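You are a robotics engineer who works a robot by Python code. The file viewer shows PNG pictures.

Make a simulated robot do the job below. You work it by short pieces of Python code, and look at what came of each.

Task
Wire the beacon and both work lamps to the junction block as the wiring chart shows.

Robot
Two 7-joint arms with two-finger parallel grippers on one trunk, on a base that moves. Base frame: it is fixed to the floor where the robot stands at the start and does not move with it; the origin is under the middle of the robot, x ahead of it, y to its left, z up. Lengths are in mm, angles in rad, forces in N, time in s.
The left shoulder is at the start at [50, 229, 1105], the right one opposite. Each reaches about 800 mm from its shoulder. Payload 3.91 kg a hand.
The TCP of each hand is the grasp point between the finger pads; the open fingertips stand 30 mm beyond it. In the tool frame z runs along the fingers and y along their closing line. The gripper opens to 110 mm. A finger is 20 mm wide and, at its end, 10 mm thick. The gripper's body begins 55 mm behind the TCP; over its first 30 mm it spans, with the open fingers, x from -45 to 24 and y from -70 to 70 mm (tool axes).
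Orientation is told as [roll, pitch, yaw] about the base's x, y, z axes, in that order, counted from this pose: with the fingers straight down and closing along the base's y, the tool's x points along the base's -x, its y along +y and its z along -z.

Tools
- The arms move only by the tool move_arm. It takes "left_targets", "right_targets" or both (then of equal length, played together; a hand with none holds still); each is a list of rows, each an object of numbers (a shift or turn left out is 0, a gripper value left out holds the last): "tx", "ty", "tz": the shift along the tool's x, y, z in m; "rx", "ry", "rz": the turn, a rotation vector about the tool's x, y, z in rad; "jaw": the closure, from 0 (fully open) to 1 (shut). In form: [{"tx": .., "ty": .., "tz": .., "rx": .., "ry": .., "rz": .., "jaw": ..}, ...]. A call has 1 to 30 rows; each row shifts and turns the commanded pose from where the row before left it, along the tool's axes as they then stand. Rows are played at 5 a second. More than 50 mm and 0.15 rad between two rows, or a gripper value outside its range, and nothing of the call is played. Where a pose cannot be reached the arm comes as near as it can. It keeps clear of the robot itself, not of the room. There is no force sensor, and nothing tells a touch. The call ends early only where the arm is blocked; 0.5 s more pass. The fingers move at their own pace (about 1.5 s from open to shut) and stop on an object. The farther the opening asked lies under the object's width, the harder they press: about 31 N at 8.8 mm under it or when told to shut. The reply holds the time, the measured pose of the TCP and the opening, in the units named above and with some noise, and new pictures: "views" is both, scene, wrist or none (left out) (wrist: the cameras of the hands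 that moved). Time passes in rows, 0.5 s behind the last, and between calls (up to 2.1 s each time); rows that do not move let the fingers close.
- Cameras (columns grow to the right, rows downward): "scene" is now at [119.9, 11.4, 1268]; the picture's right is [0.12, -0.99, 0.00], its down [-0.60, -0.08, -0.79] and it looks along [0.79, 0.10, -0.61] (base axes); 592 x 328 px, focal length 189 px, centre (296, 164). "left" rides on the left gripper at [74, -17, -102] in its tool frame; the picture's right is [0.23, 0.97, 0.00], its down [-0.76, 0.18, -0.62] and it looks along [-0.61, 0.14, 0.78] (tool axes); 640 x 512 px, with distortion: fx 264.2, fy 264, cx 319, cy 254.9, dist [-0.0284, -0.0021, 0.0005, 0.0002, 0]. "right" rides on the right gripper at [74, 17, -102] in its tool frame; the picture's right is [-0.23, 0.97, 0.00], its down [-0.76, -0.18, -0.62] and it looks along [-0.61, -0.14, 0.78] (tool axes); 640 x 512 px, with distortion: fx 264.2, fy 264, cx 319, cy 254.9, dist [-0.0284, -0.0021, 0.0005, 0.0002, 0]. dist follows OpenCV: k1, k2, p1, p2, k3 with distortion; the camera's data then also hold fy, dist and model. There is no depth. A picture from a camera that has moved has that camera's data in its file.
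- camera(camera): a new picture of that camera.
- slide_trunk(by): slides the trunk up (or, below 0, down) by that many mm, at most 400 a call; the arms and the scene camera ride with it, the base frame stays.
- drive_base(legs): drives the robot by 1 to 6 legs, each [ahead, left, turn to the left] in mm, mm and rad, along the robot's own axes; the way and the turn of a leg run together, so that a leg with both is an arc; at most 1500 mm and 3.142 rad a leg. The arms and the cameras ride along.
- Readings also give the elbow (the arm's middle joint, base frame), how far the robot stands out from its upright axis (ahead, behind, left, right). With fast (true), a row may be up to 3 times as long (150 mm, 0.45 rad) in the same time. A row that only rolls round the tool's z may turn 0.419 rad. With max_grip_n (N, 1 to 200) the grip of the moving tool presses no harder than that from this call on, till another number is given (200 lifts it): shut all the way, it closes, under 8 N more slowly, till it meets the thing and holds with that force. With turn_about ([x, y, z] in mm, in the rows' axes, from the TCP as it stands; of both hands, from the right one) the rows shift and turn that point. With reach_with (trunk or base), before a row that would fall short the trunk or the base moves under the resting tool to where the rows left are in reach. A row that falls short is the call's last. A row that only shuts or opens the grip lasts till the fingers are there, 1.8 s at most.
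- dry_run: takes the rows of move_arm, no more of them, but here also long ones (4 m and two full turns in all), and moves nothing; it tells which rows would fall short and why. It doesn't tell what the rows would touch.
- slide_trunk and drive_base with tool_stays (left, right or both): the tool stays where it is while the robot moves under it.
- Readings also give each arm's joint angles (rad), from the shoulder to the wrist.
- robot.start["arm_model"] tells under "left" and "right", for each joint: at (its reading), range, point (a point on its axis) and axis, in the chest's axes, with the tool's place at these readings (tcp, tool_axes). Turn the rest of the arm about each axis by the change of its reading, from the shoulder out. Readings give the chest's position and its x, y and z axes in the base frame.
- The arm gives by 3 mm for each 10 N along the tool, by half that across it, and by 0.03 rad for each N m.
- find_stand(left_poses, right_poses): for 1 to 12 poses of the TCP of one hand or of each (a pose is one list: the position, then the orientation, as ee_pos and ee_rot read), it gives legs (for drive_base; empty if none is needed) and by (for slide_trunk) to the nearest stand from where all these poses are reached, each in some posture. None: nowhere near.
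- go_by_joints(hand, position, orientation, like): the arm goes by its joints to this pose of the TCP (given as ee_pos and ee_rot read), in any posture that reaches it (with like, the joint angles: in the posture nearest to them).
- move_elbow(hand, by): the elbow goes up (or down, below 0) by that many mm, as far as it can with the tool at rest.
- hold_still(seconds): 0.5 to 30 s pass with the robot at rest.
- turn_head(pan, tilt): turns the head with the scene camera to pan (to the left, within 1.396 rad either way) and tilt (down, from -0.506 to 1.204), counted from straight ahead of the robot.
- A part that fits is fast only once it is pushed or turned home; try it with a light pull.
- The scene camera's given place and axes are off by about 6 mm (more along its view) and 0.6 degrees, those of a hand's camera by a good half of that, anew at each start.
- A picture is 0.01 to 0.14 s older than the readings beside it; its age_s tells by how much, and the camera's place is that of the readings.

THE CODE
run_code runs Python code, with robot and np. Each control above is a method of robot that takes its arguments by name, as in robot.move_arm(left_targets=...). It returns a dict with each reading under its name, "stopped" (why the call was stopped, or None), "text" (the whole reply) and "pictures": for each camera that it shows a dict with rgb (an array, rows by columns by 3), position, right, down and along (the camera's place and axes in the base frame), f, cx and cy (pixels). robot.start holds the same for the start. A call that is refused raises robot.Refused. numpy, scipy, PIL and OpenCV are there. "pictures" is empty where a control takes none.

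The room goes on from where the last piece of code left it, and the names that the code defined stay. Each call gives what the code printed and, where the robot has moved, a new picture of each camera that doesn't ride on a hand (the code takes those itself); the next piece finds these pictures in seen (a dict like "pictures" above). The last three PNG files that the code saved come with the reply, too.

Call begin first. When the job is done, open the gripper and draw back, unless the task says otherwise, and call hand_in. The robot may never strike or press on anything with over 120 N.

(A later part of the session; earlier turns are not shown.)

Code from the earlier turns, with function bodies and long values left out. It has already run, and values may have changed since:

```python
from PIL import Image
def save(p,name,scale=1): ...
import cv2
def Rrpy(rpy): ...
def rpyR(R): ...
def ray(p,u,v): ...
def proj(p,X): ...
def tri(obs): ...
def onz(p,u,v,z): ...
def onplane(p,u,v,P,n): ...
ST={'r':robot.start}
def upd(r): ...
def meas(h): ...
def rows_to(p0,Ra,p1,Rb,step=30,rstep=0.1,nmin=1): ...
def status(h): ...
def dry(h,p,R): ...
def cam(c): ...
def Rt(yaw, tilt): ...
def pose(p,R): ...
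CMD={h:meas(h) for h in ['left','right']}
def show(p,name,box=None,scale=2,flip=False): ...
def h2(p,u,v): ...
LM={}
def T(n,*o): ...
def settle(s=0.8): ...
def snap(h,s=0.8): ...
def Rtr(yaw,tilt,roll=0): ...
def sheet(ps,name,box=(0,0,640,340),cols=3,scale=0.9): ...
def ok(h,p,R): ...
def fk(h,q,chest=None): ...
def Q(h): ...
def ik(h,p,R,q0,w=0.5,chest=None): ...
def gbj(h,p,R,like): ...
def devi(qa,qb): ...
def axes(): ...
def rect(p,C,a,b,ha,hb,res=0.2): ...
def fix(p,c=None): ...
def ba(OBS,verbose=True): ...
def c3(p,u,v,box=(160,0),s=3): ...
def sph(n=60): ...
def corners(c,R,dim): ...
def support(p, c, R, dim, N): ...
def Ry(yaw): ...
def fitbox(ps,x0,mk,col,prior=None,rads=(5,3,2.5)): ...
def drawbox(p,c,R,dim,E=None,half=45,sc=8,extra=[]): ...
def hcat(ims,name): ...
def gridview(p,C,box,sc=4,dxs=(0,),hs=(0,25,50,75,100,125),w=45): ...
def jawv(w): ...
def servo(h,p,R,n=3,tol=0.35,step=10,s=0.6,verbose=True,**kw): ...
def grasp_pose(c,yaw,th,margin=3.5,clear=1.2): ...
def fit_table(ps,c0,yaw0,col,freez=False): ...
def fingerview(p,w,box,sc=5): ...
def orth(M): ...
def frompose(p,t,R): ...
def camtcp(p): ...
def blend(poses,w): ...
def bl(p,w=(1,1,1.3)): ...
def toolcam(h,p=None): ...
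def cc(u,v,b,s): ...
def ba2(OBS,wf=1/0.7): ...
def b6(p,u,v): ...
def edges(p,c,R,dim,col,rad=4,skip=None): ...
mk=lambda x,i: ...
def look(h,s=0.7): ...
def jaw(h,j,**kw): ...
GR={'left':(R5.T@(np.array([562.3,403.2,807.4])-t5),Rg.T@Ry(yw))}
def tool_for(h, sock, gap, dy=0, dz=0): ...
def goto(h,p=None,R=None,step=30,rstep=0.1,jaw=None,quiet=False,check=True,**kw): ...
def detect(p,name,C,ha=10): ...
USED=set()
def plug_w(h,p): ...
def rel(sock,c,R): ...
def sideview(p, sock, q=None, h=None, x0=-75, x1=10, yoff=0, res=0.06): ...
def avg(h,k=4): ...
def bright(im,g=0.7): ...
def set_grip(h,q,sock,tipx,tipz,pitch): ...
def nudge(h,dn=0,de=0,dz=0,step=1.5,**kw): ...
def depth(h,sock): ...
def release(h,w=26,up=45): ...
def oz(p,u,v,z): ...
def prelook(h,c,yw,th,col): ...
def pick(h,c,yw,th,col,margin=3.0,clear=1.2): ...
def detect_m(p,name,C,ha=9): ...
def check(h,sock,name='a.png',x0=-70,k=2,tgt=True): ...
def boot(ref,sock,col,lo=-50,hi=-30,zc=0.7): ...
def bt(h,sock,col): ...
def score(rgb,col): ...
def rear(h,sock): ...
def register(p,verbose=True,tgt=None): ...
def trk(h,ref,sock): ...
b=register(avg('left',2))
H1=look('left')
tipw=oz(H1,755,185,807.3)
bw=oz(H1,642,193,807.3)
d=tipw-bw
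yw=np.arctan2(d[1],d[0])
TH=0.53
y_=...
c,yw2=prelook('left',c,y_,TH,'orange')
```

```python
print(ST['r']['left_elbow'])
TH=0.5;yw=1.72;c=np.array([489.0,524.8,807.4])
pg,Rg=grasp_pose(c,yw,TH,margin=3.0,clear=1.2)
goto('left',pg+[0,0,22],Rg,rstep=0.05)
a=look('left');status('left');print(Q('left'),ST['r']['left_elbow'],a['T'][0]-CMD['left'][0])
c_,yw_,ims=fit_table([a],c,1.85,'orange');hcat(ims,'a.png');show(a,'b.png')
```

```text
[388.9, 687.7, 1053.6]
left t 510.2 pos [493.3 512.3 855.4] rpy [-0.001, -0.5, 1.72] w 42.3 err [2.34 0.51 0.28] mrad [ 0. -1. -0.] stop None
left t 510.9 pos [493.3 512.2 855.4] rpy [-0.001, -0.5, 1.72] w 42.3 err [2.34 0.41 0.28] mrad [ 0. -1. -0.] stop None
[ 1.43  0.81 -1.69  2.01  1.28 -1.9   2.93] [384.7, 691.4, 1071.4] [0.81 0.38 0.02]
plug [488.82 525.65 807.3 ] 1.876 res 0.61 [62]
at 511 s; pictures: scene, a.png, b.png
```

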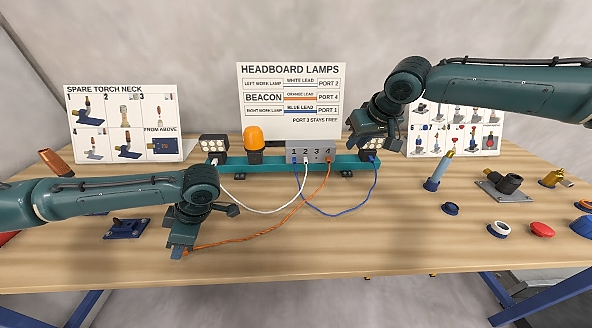

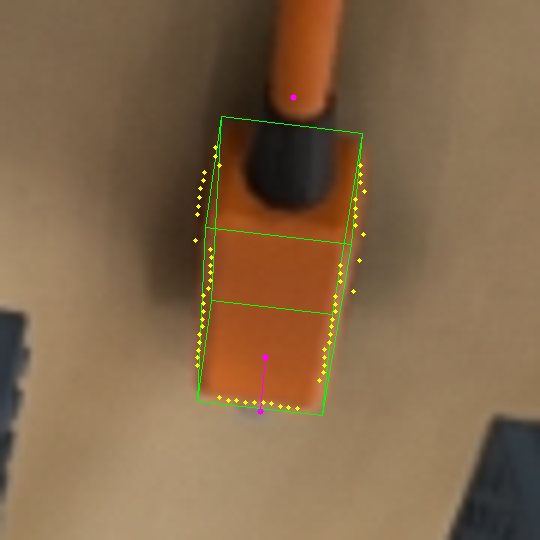

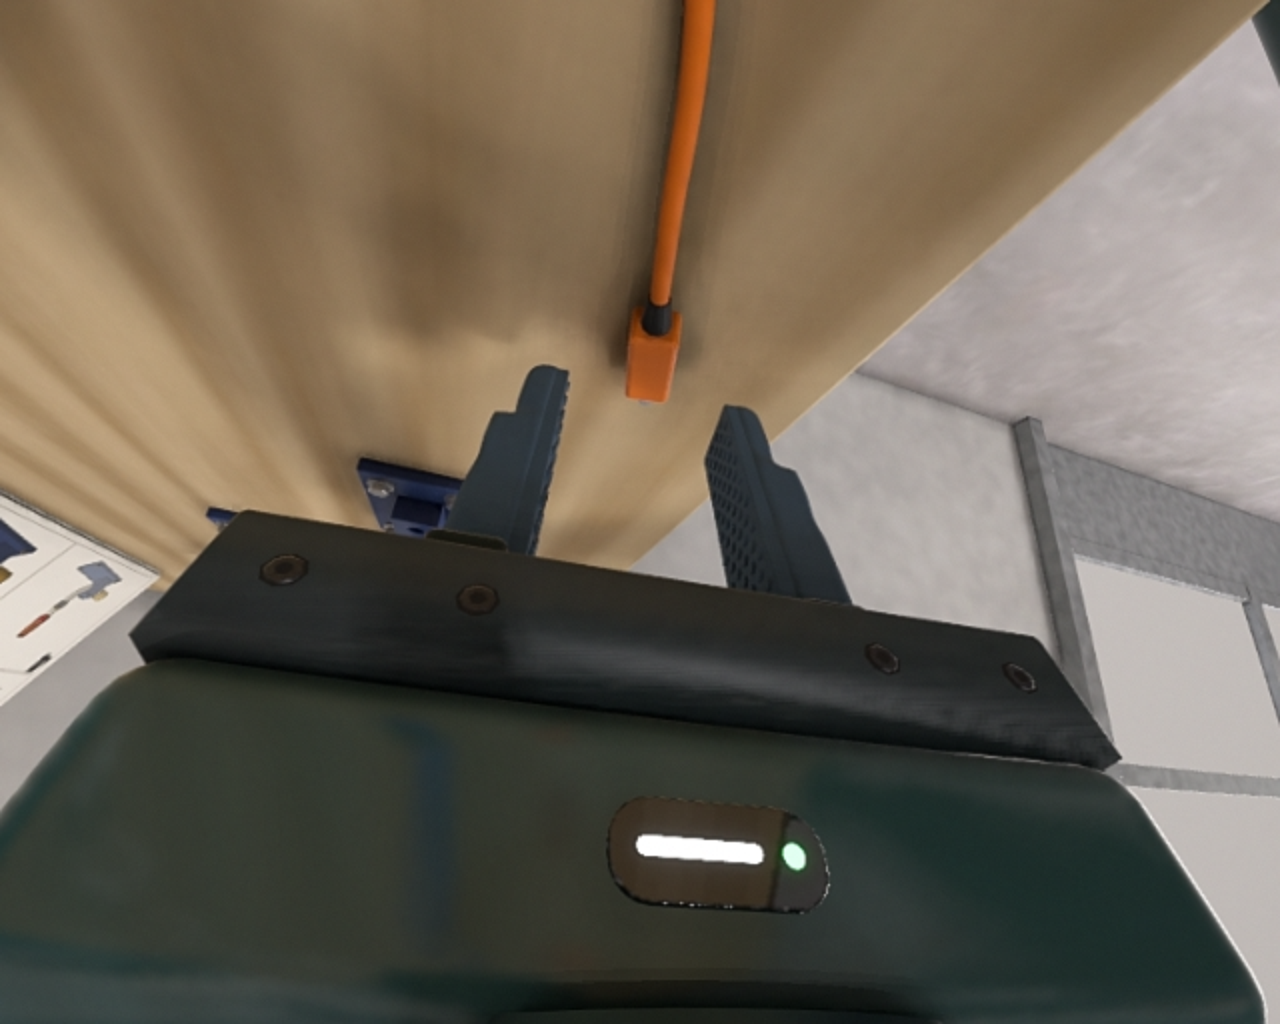

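```python
c=np.array([488.3,524.8,807.4])
PK=pick('left',c,yw,TH,'orange');print(GR['left'])
```

```text
left t 512.7 pos [491.8 512.8 832.6] rpy [0.001, -0.5, 1.72] w 42.3 err [ 1.54  1.01 -0.52] mrad [-0.  1.  0.] stop None
plug [488.54 524.21 807.3 ] 1.82 res 0.34 [56]
rel to fit [ 0.24 -0.59 -0.1 ]
left t 513.9 pos [491.9 512.7 832.7] rpy [-0.001, -0.5, 1.72] w 20.3 err [ 1.64  0.91 -0.42] mrad [ 0. -1. -0.] stop None
left t 514.5 pos [491.9 512.7 832.8] rpy [-0.001, -0.5, 1.72] w 12.9 err [ 1.64  0.91 -0.32] mrad [ 0. -1. -0.] stop None
left t 516.4 pos [491.9 509.2 862.4] rpy [0.001, -0.5, 1.72] w 12.8 err [ 1.2   0.38 -0.72] mrad [-0.  1.  0.] stop None
left t 517.1 pos [492.  509.3 862.7] rpy [-0.001, -0.5, 1.72] w 12.8 err [ 1.3   0.48 -0.42] mrad [ 0. -1. -0.] stop None
(array([ 1.45,  0.  , 28.67]), array([[-0.88, -0.  , -0.48],
       [ 0.  ,  1.  ,  0.  ],
       [ 0.48, -0.  , -0.88]]))
at 517 s; pictures: scene, a.png
```

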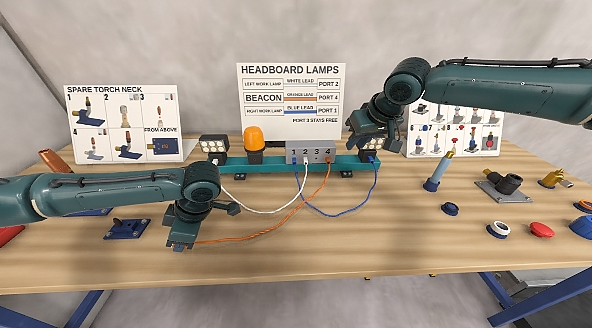

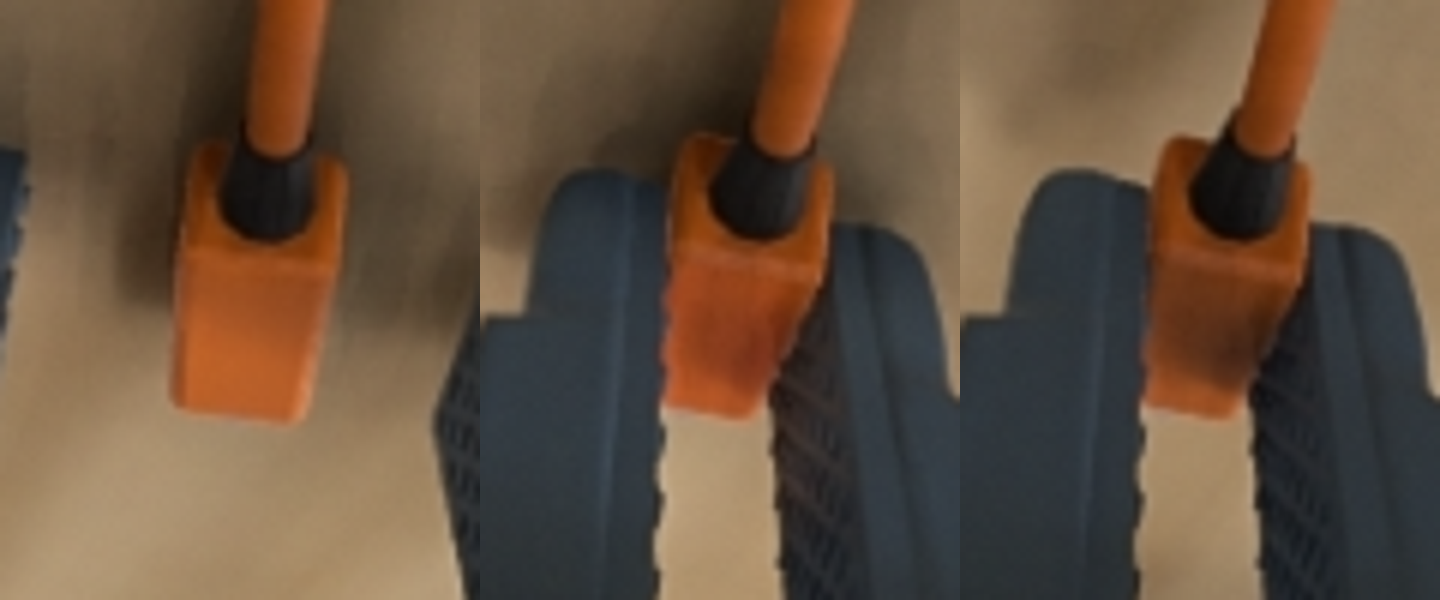

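```python
goto('left',[540,460,920],Rt(1.1,TH),step=14)
goto('left',[650,405,925],Rt(0.3,TH),step=14)
GR['left']=(GR['left'][0]+np.array([-1.5,0,2.7]),GR['left'][1])
p,R=tool_for('left','be',22);goto('left',p,R,step=12);print(Q('left'),ok('left',*tool_for('left','be',-18)))
goto('right',[680,200,990],Rt(1.1,0.7),jaw=jawv(85))
goto('right',[703,263,932],Rt(1.25,0.7),step=14)
a,b=check('left','be',x0=-75);show(b,'b.png')
```

```text
left t 519.5 pos [541.  459.7 919.8] rpy [0.0, -0.503, 1.102] w 12.8 err [ 1.  -0.3 -0.2] mrad [ 3. -1.  2.] stop None
left t 521.9 pos [652.1 405.3 923.6] rpy [-0.001, -0.504, 0.296] w 12.9 err [ 2.1  0.3 -1.4] mrad [ 0. -4. -4.] stop None
left t 523.9 pos [733.5 388.8 902.1] rpy [0.005, -0.499, 0.049] w 12.9 err [1.52 1.35 0.34] mrad [4. 1. 5.] stop None
[ 1.62  0.47 -1.75  1.4   1.2  -1.16  1.09] True
right t 526.2 pos [680.3 199.4 988.2] rpy [-0.004, -0.701, 1.099] w 85.4 err [ 0.3 -0.6 -1.8] mrad [-0. -3. -4.] stop None
right t 527.9 pos [704.2 262.5 932.6] rpy [0.008, -0.697, 1.244] w 85.4 err [ 1.2 -0.5  0.6] mrad [-1.  7. -1.] stop None
tgt score 0.96 [-0.   0.1  0. ]
reg left ['be'] [ 0.01 -0.09 -0.   -0.02 -0.   -0.03] res/sig [-0. -0.]
tgt score 0.86 [-0.03  0.6   0.2 ]
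reg right ['be'] [ 0.19 -0.21 -0.26 -0.28  0.08 -0.26] res/sig [-0.1 -0.1]
gap,dy,dz [20.95  0.11 -0.22] ang [-0.002, 0.0] T-CMD [ 1.04  0.22 -0.23] w 12.8
at 530 s; pictures: scene, a.png, dbg.png, b.png
```

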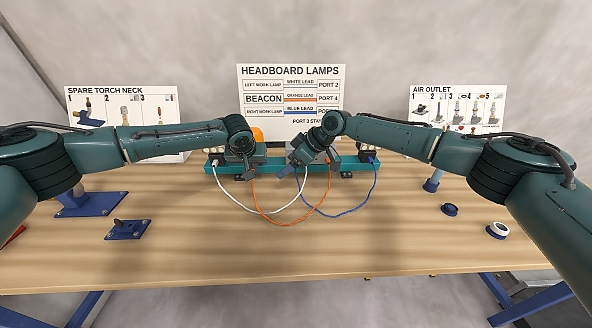

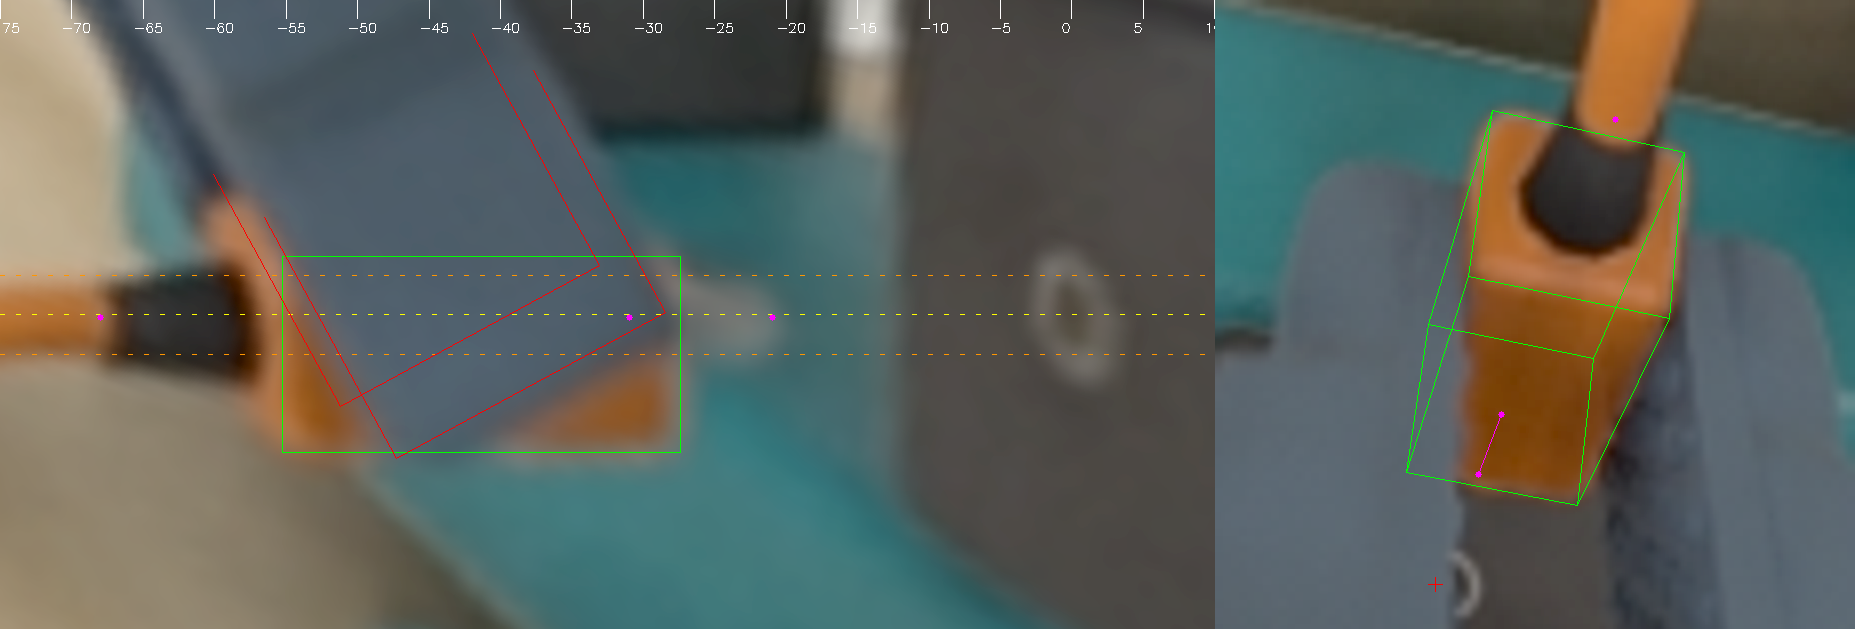

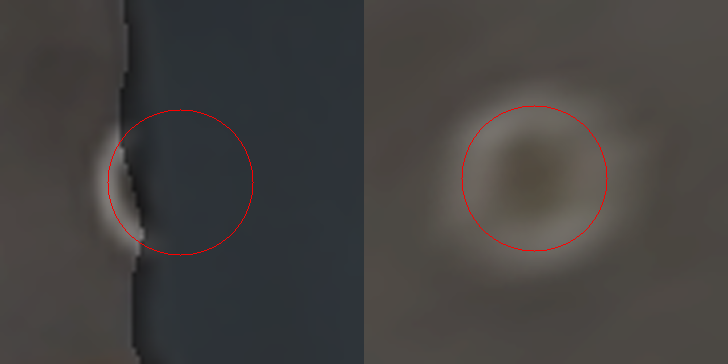

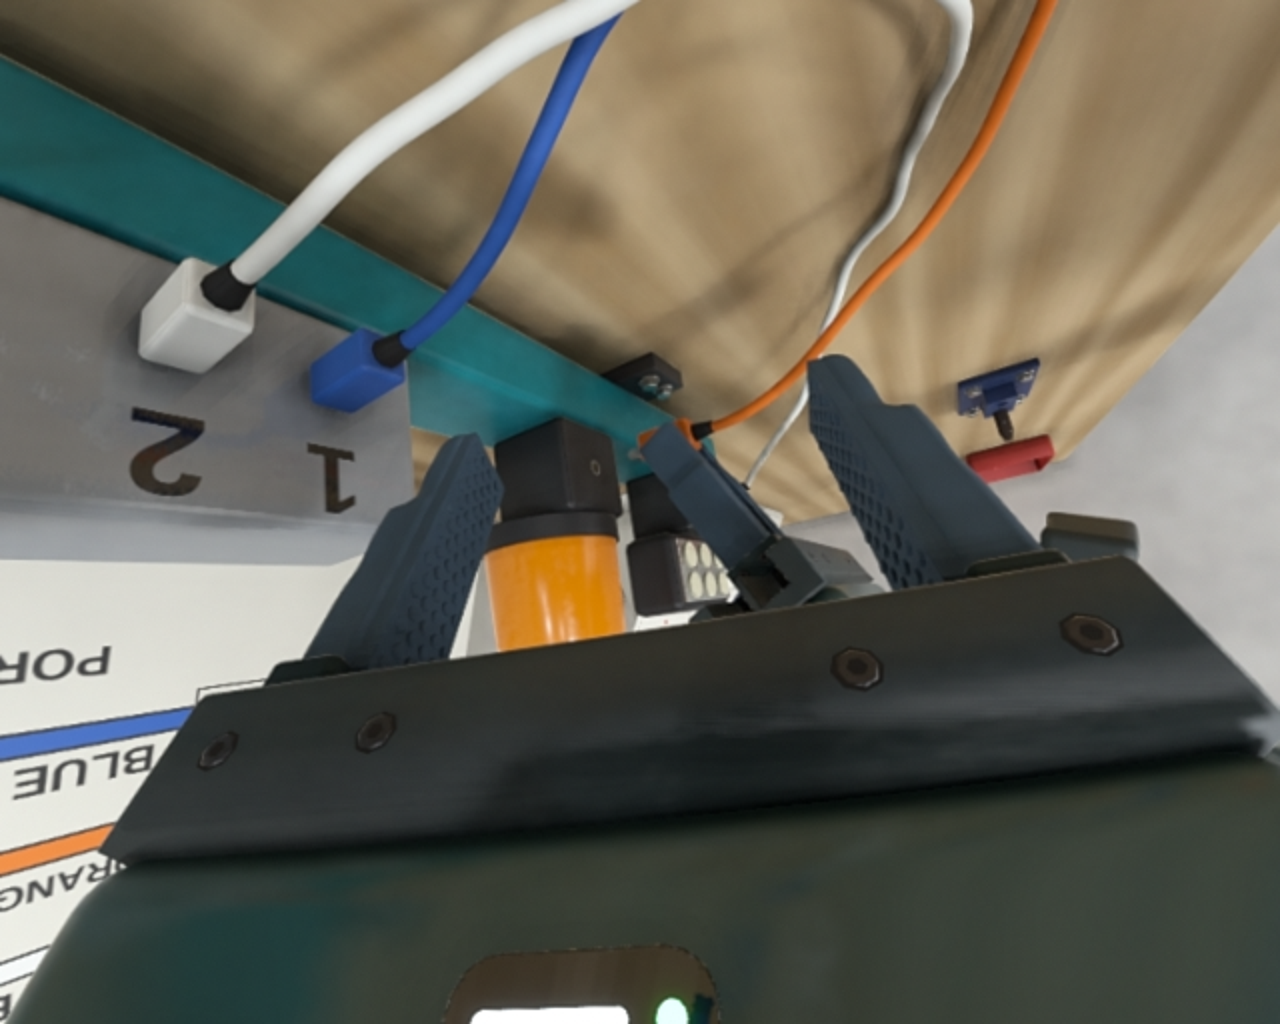

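```python
nudge('left',13.5,-0.4,0.6,step=2.5)
a,b=check('left','be')
```

```text
tgt score 0.95 [ 0.01 -0.2   0.2 ]
reg left ['be'] [-0.1   0.18 -0.14  0.03  0.06  0.05] res/sig [ 0.1 -0. ]
tgt score 0.7 [-0.03  0.6   0.2 ]
reg right ['be'] [ 0.19 -0.21 -0.26 -0.28  0.08 -0.26] res/sig [-0.1 -0.1]
gap,dy,dz [ 7.33 -0.27 -0.07] ang [-0.002, 0.001] T-CMD [ 1.14  0.25 -0.7 ] w 12.8
at 534 s; pictures: scene, a.png, dbg.png
```

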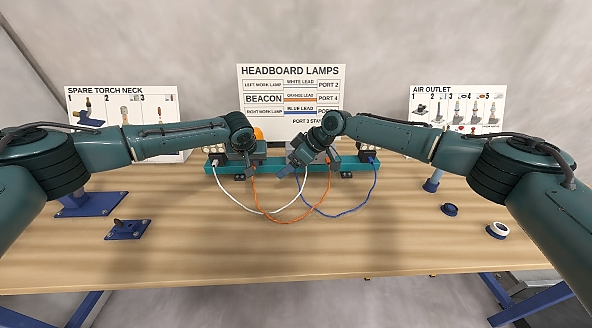

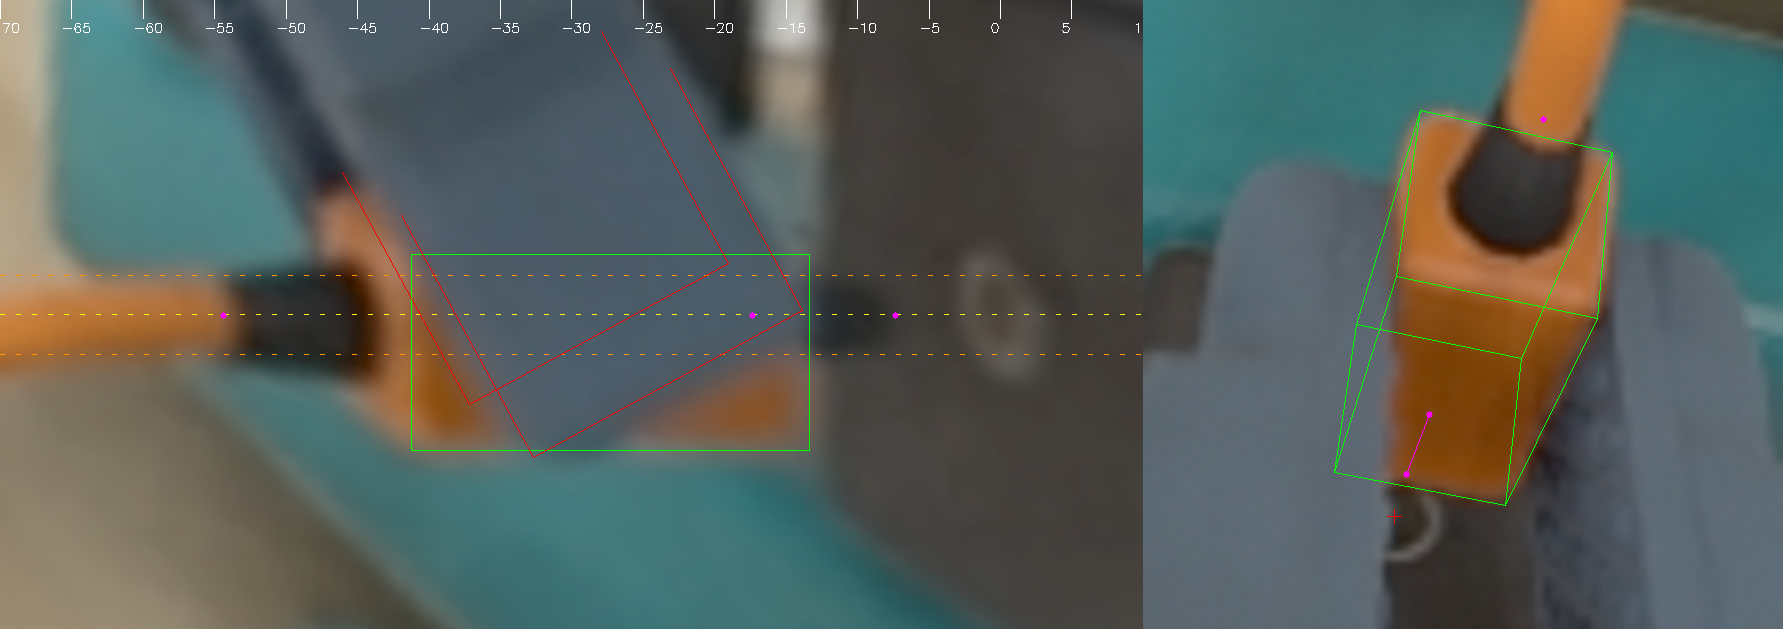

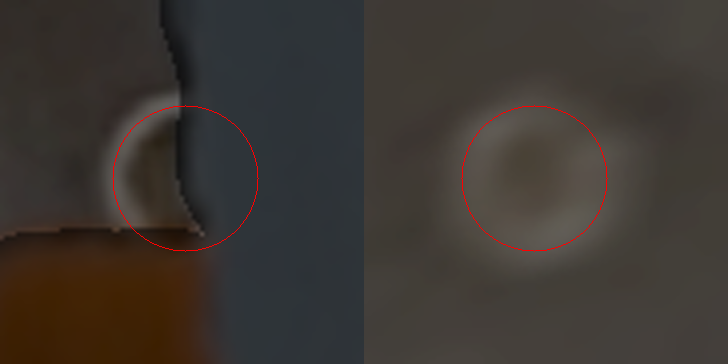

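```python
nudge('left',12,0,0.2,step=1.3)
a,b=check('left','be',tgt=False);show(b,'b.png',(240,180,440,340),6)
```

```text
gap,dy,dz [-3.61 -0.65  0.7 ] ang [-0.002, -0.003] T-CMD [ 0.21 -0.23  0.03] w 12.8
at 539 s; pictures: scene, a.png, b.png
```

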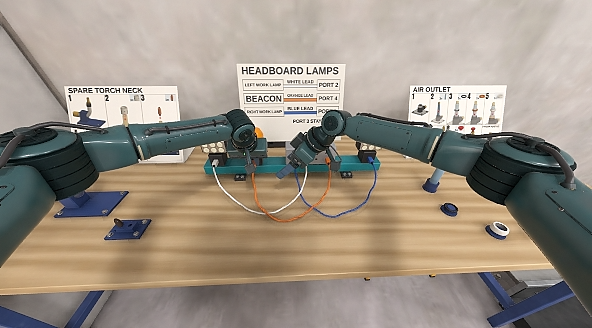

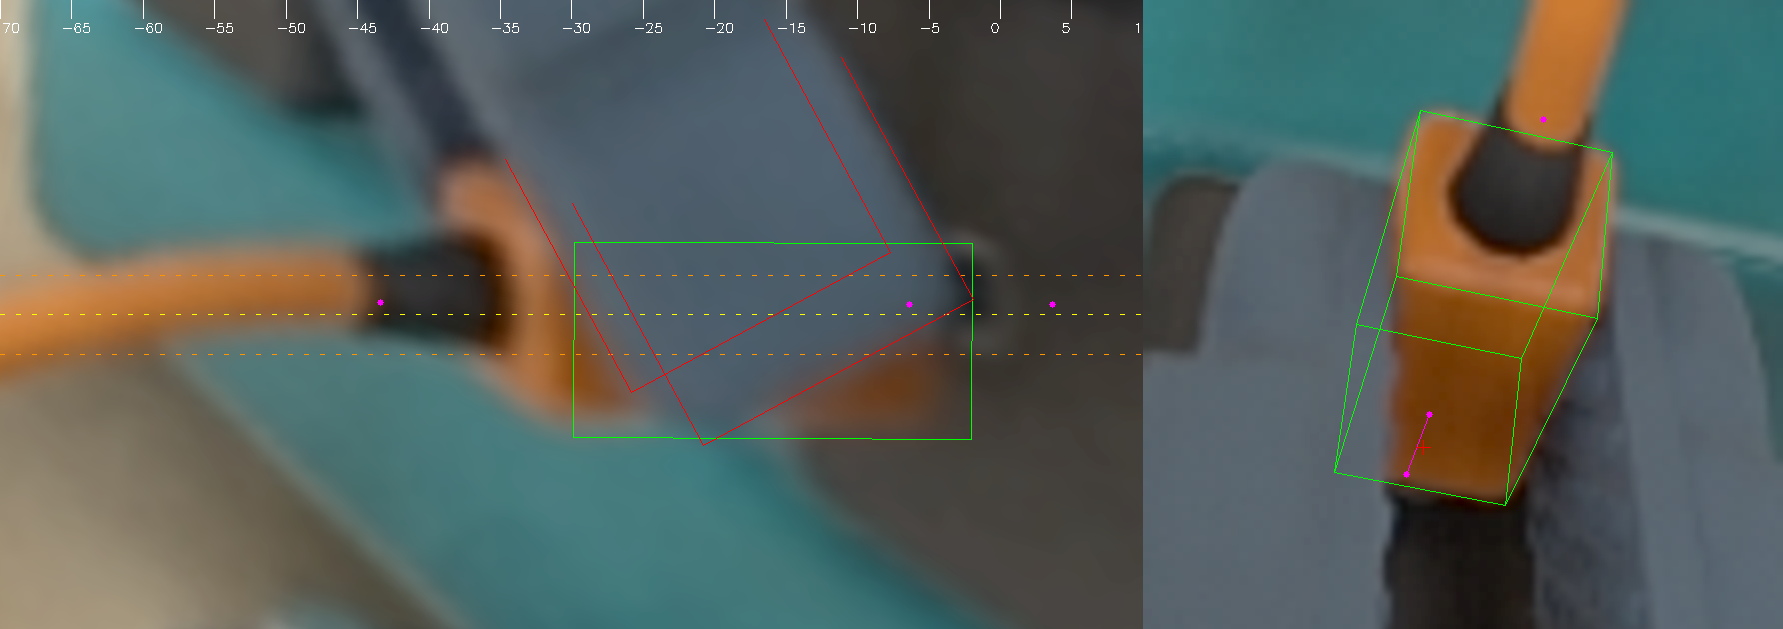

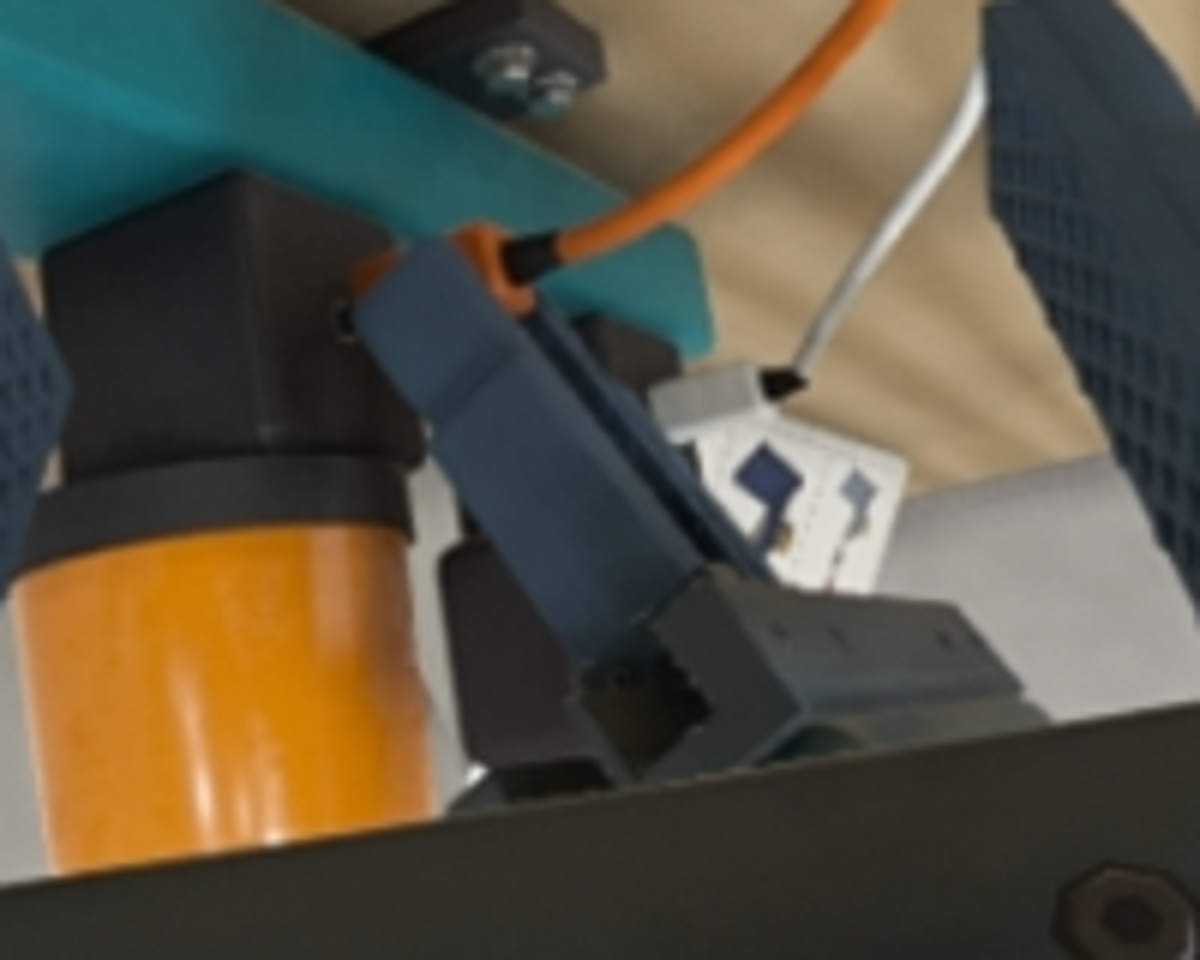

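```python
trk('left',b,'be')
for d in [6,3,2,1.5,1.0]:
    nudge('left',d,step=1.2);print(d,end=' ');trk('left',b,'be')
a,b2=check('left','be',tgt=False);show(b2,'b.png',(240,180,440,340),6)
```

```text
boot end -42.43 reading lag -0.5 w 12.8
6 boot end -39.62 reading lag 3.2 w 12.8
3 boot end -35.34 reading lag 1.8 w 12.8
2 boot end -35.12 reading lag 3.6 w 12.8
1.5 boot end -34.56 reading lag 5.0 w 12.8
1.0 boot end -34.57 reading lag 5.9 w 12.8
gap,dy,dz [-13.16  -0.27   0.04] ang [-0.002, -0.012] T-CMD [-3.5  -0.07 -0.29] w 12.8
at 549 s; pictures: scene, a.png, b.png
```

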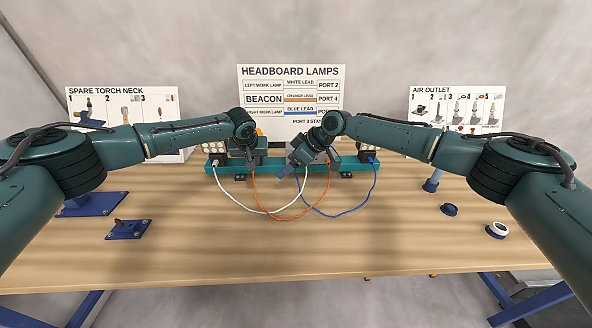

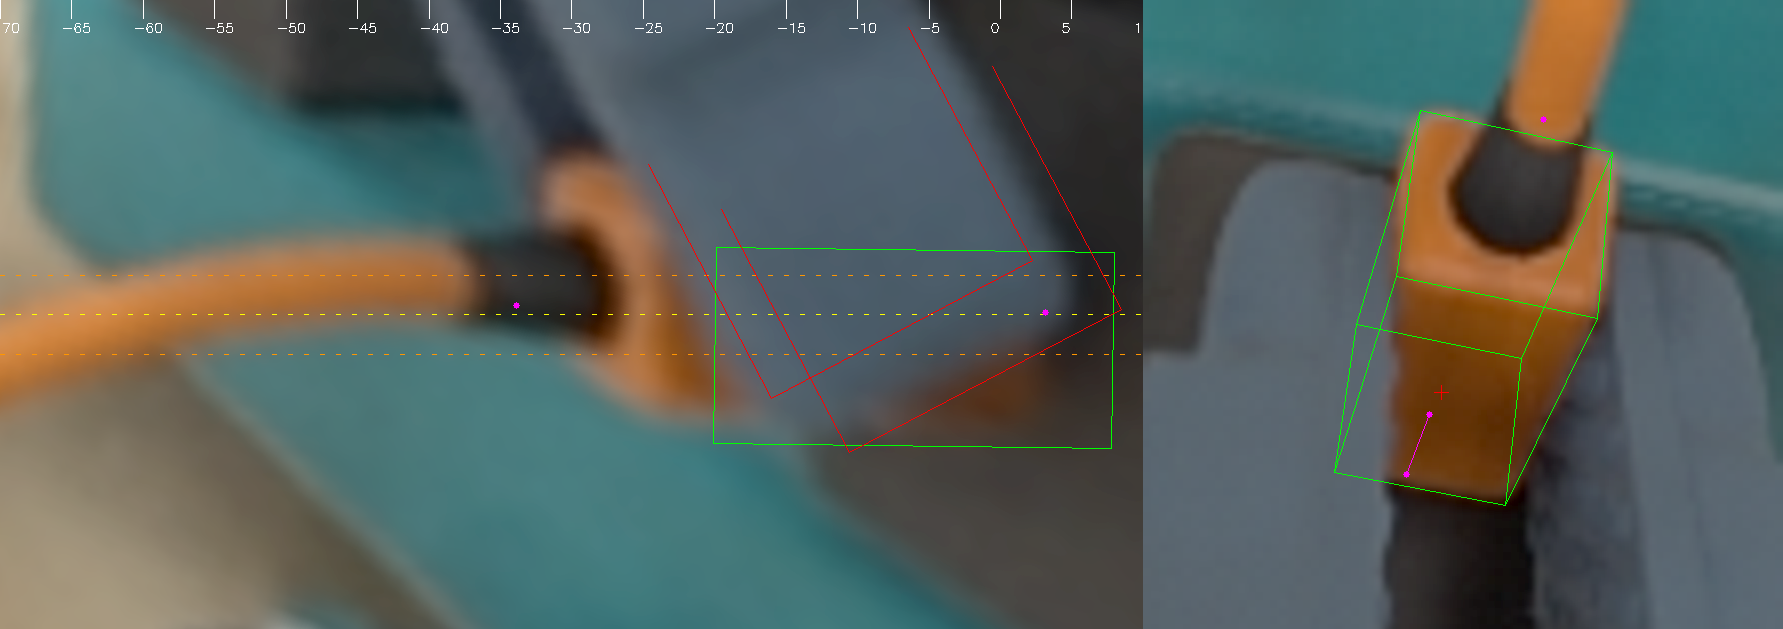

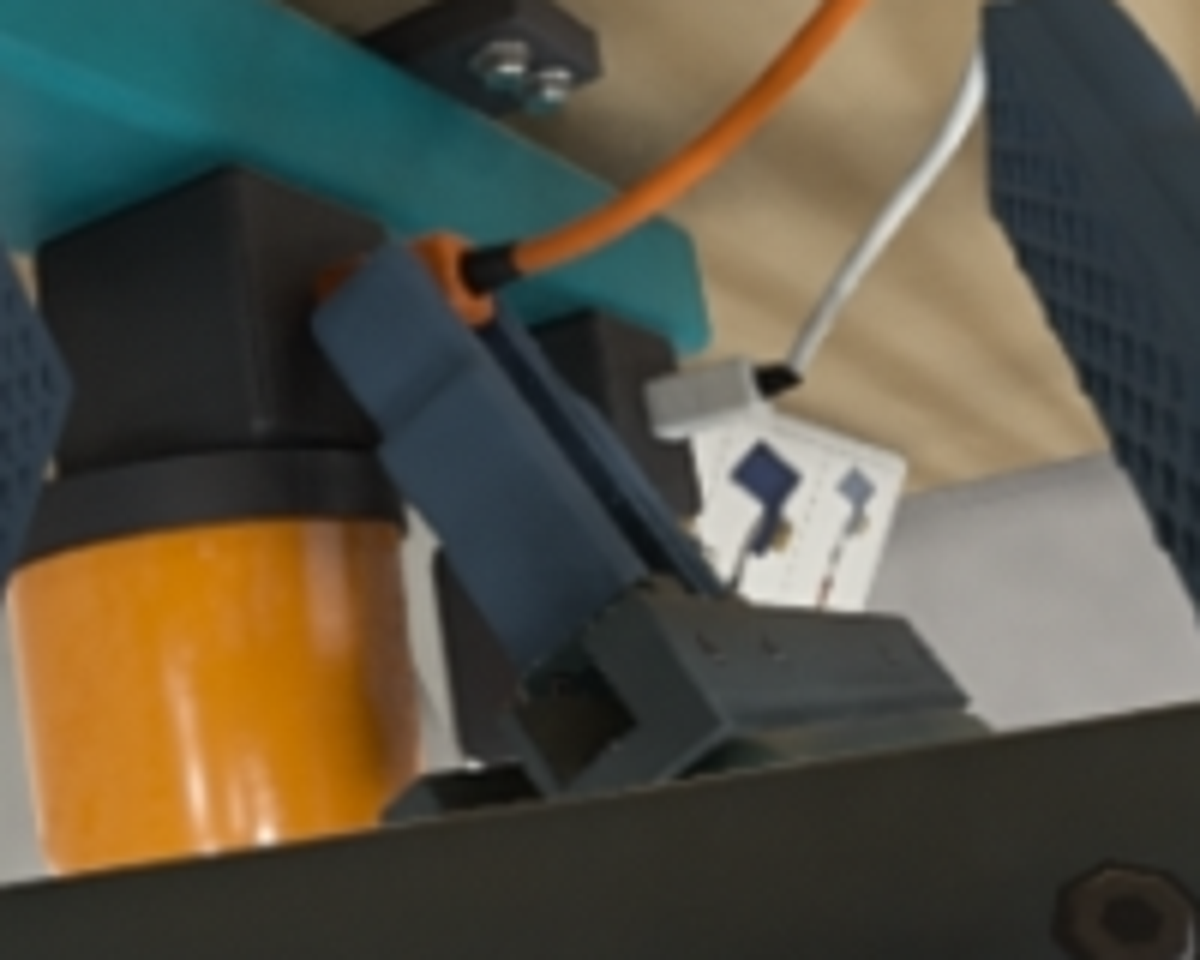

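```python
for d in [-7.0,-2.2,6.5,-4.3]:
    nudge('left',d,step=1.3);print(d,end=' ');trk('left',b,'be')
jaw('left',jawv(26));settle(0.5)
p,R=CMD['left'];n,e,z=axes()
goto('left',p-R[:,2]*45-n*20,step=8);USED.add('be')
trk('left',b,'be')
b3=avg('right',2);Image.fromarray(bright(sideview(b3,'be',x0=-70))).save('a.png');show(look('left'),'b.png')
```

```text
-7.0 boot end -35.95 reading lag -0.6 w 12.8
-2.2 boot end -36.23 reading lag -2.7 w 12.8
6.5 boot end -34.92 reading lag 3.4 w 12.8
-4.3 boot end -35.77 reading lag -0.7 w 12.8
left t 556.7 pos [766.7 388.7 902.5] rpy [0.003, -0.497, 0.042] w 25.7 err [ 2.73  0.17 -0.06] mrad [ 3.  3. -3.] stop None
left t 559.4 pos [725.8 386.8 941. ] rpy [0.005, -0.496, 0.041] w 25.7 err [ 3.36  0.19 -1.05] mrad [ 4.  4. -3.] stop None
boot end -36.18 reading lag -2.4 w 25.7
at 562 s; pictures: scene, a.png, b.png
```

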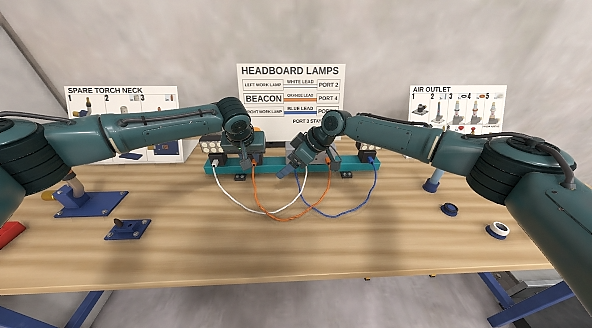

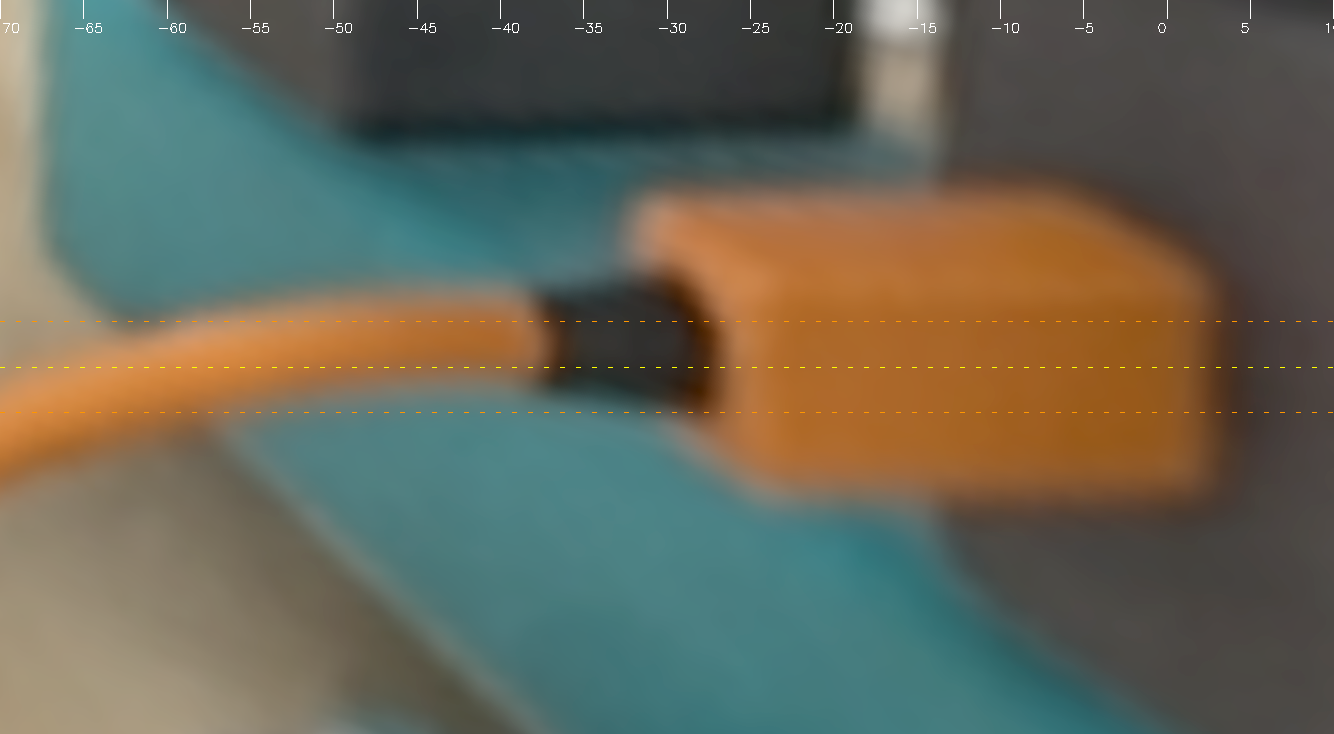

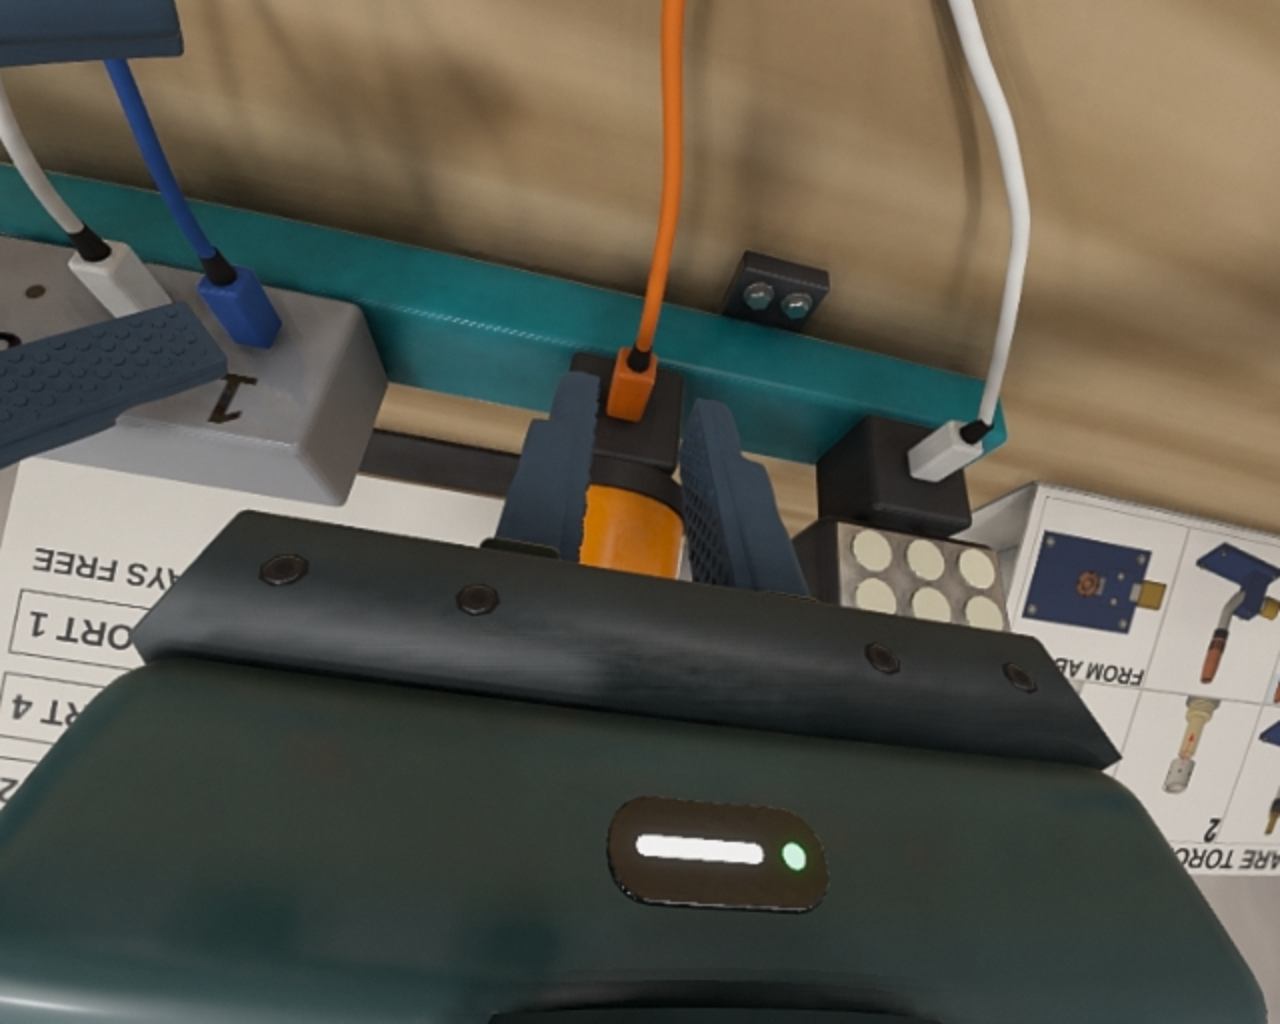

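```python
def topview(p,sock,res=0.15):
    n,e,z=axes();C=LM[sock]+6.0*z-15*n
    im,ua,ub=rect(p,C,-e,-n,20,32,res);im=bright(im).copy()
    j=int((-15-ub[0])/res)
    for x in range(0,im.shape[1],12): cv2.line(im,(x,j),(x+4,j),(255,255,0),1)
    cv2.putText(im,sock,(4,16),0,0.6,(0,255,0),2);return im
goto('left',[690,450,1020],Rt(0,0.2),jaw=0)
goto('right',[680,190,1010],Rt(0.6,0.4),jaw=0)
goto('left',[735,470,1000],Rt(0.05,0.0));a=look('left',1.5)
goto('left',[620,560,1100],Rt(0,0.2))
goto('right',[720,165,985],Rt(0.05,0.1));b=register(look('right'))
goto('right',[735,-25,1000],Rt(0.05,0.05));c_=register(look('right'))
hcat([topview(a,'ll'),topview(a,'be'),topview(b,'p1'),topview(b,'p2'),topview(b,'p4'),topview(c_,'rl')],'a.png')
show(b,'b.png',(140,80,520,320),4);show(a,'c.png',(140,80,520,320),4)
```

```text
left t 563.4 pos [ 692.1  451.1 1018.8] rpy [-0.002, -0.2, -0.004] w 109.5 err [ 2.1  1.1 -1.2] mrad [-2.  0. -4.] stop None
right t 566.1 pos [ 678.3  188.5 1009.1] rpy [-0.001, -0.395, 0.602] w 109.9 err [-1.7 -1.5 -0.9] mrad [-4.  4.  2.] stop None
left t 567.2 pos [737.1 470.8 999.4] rpy [-0.003, 0.003, 0.045] w 109.5 err [ 2.1  0.8 -0.6] mrad [-3.  3. -5.] stop None
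left t 570.3 pos [ 622.9  561.3 1097.7] rpy [-0.002, -0.197, 0.003] w 109.5 err [ 2.9  1.3 -2.3] mrad [-2.  3.  3.] stop None
right t 572.7 pos [719.8 165.1 985.8] rpy [-0.001, -0.1, 0.049] w 109.9 err [-0.2  0.1  0.8] mrad [-1. -0. -1.] stop None
reg right ['p3'] [ 0.04 -0.24  0.04 -0.17 -0.05 -0.13] res/sig [-0.1  0.1]
right t 575.3 pos [ 735.4  -25.8 1001.8] rpy [0.001, -0.051, 0.053] w 109.9 err [ 0.4 -0.8  1.8] mrad [ 1. -1.  3.] stop None
reg right ['p3'] [ 0.06  0.35  0.34  0.69 -0.19  0.08] res/sig [0.2 0.1]
at 576 s; pictures: scene, a.png, b.png, c.png
```

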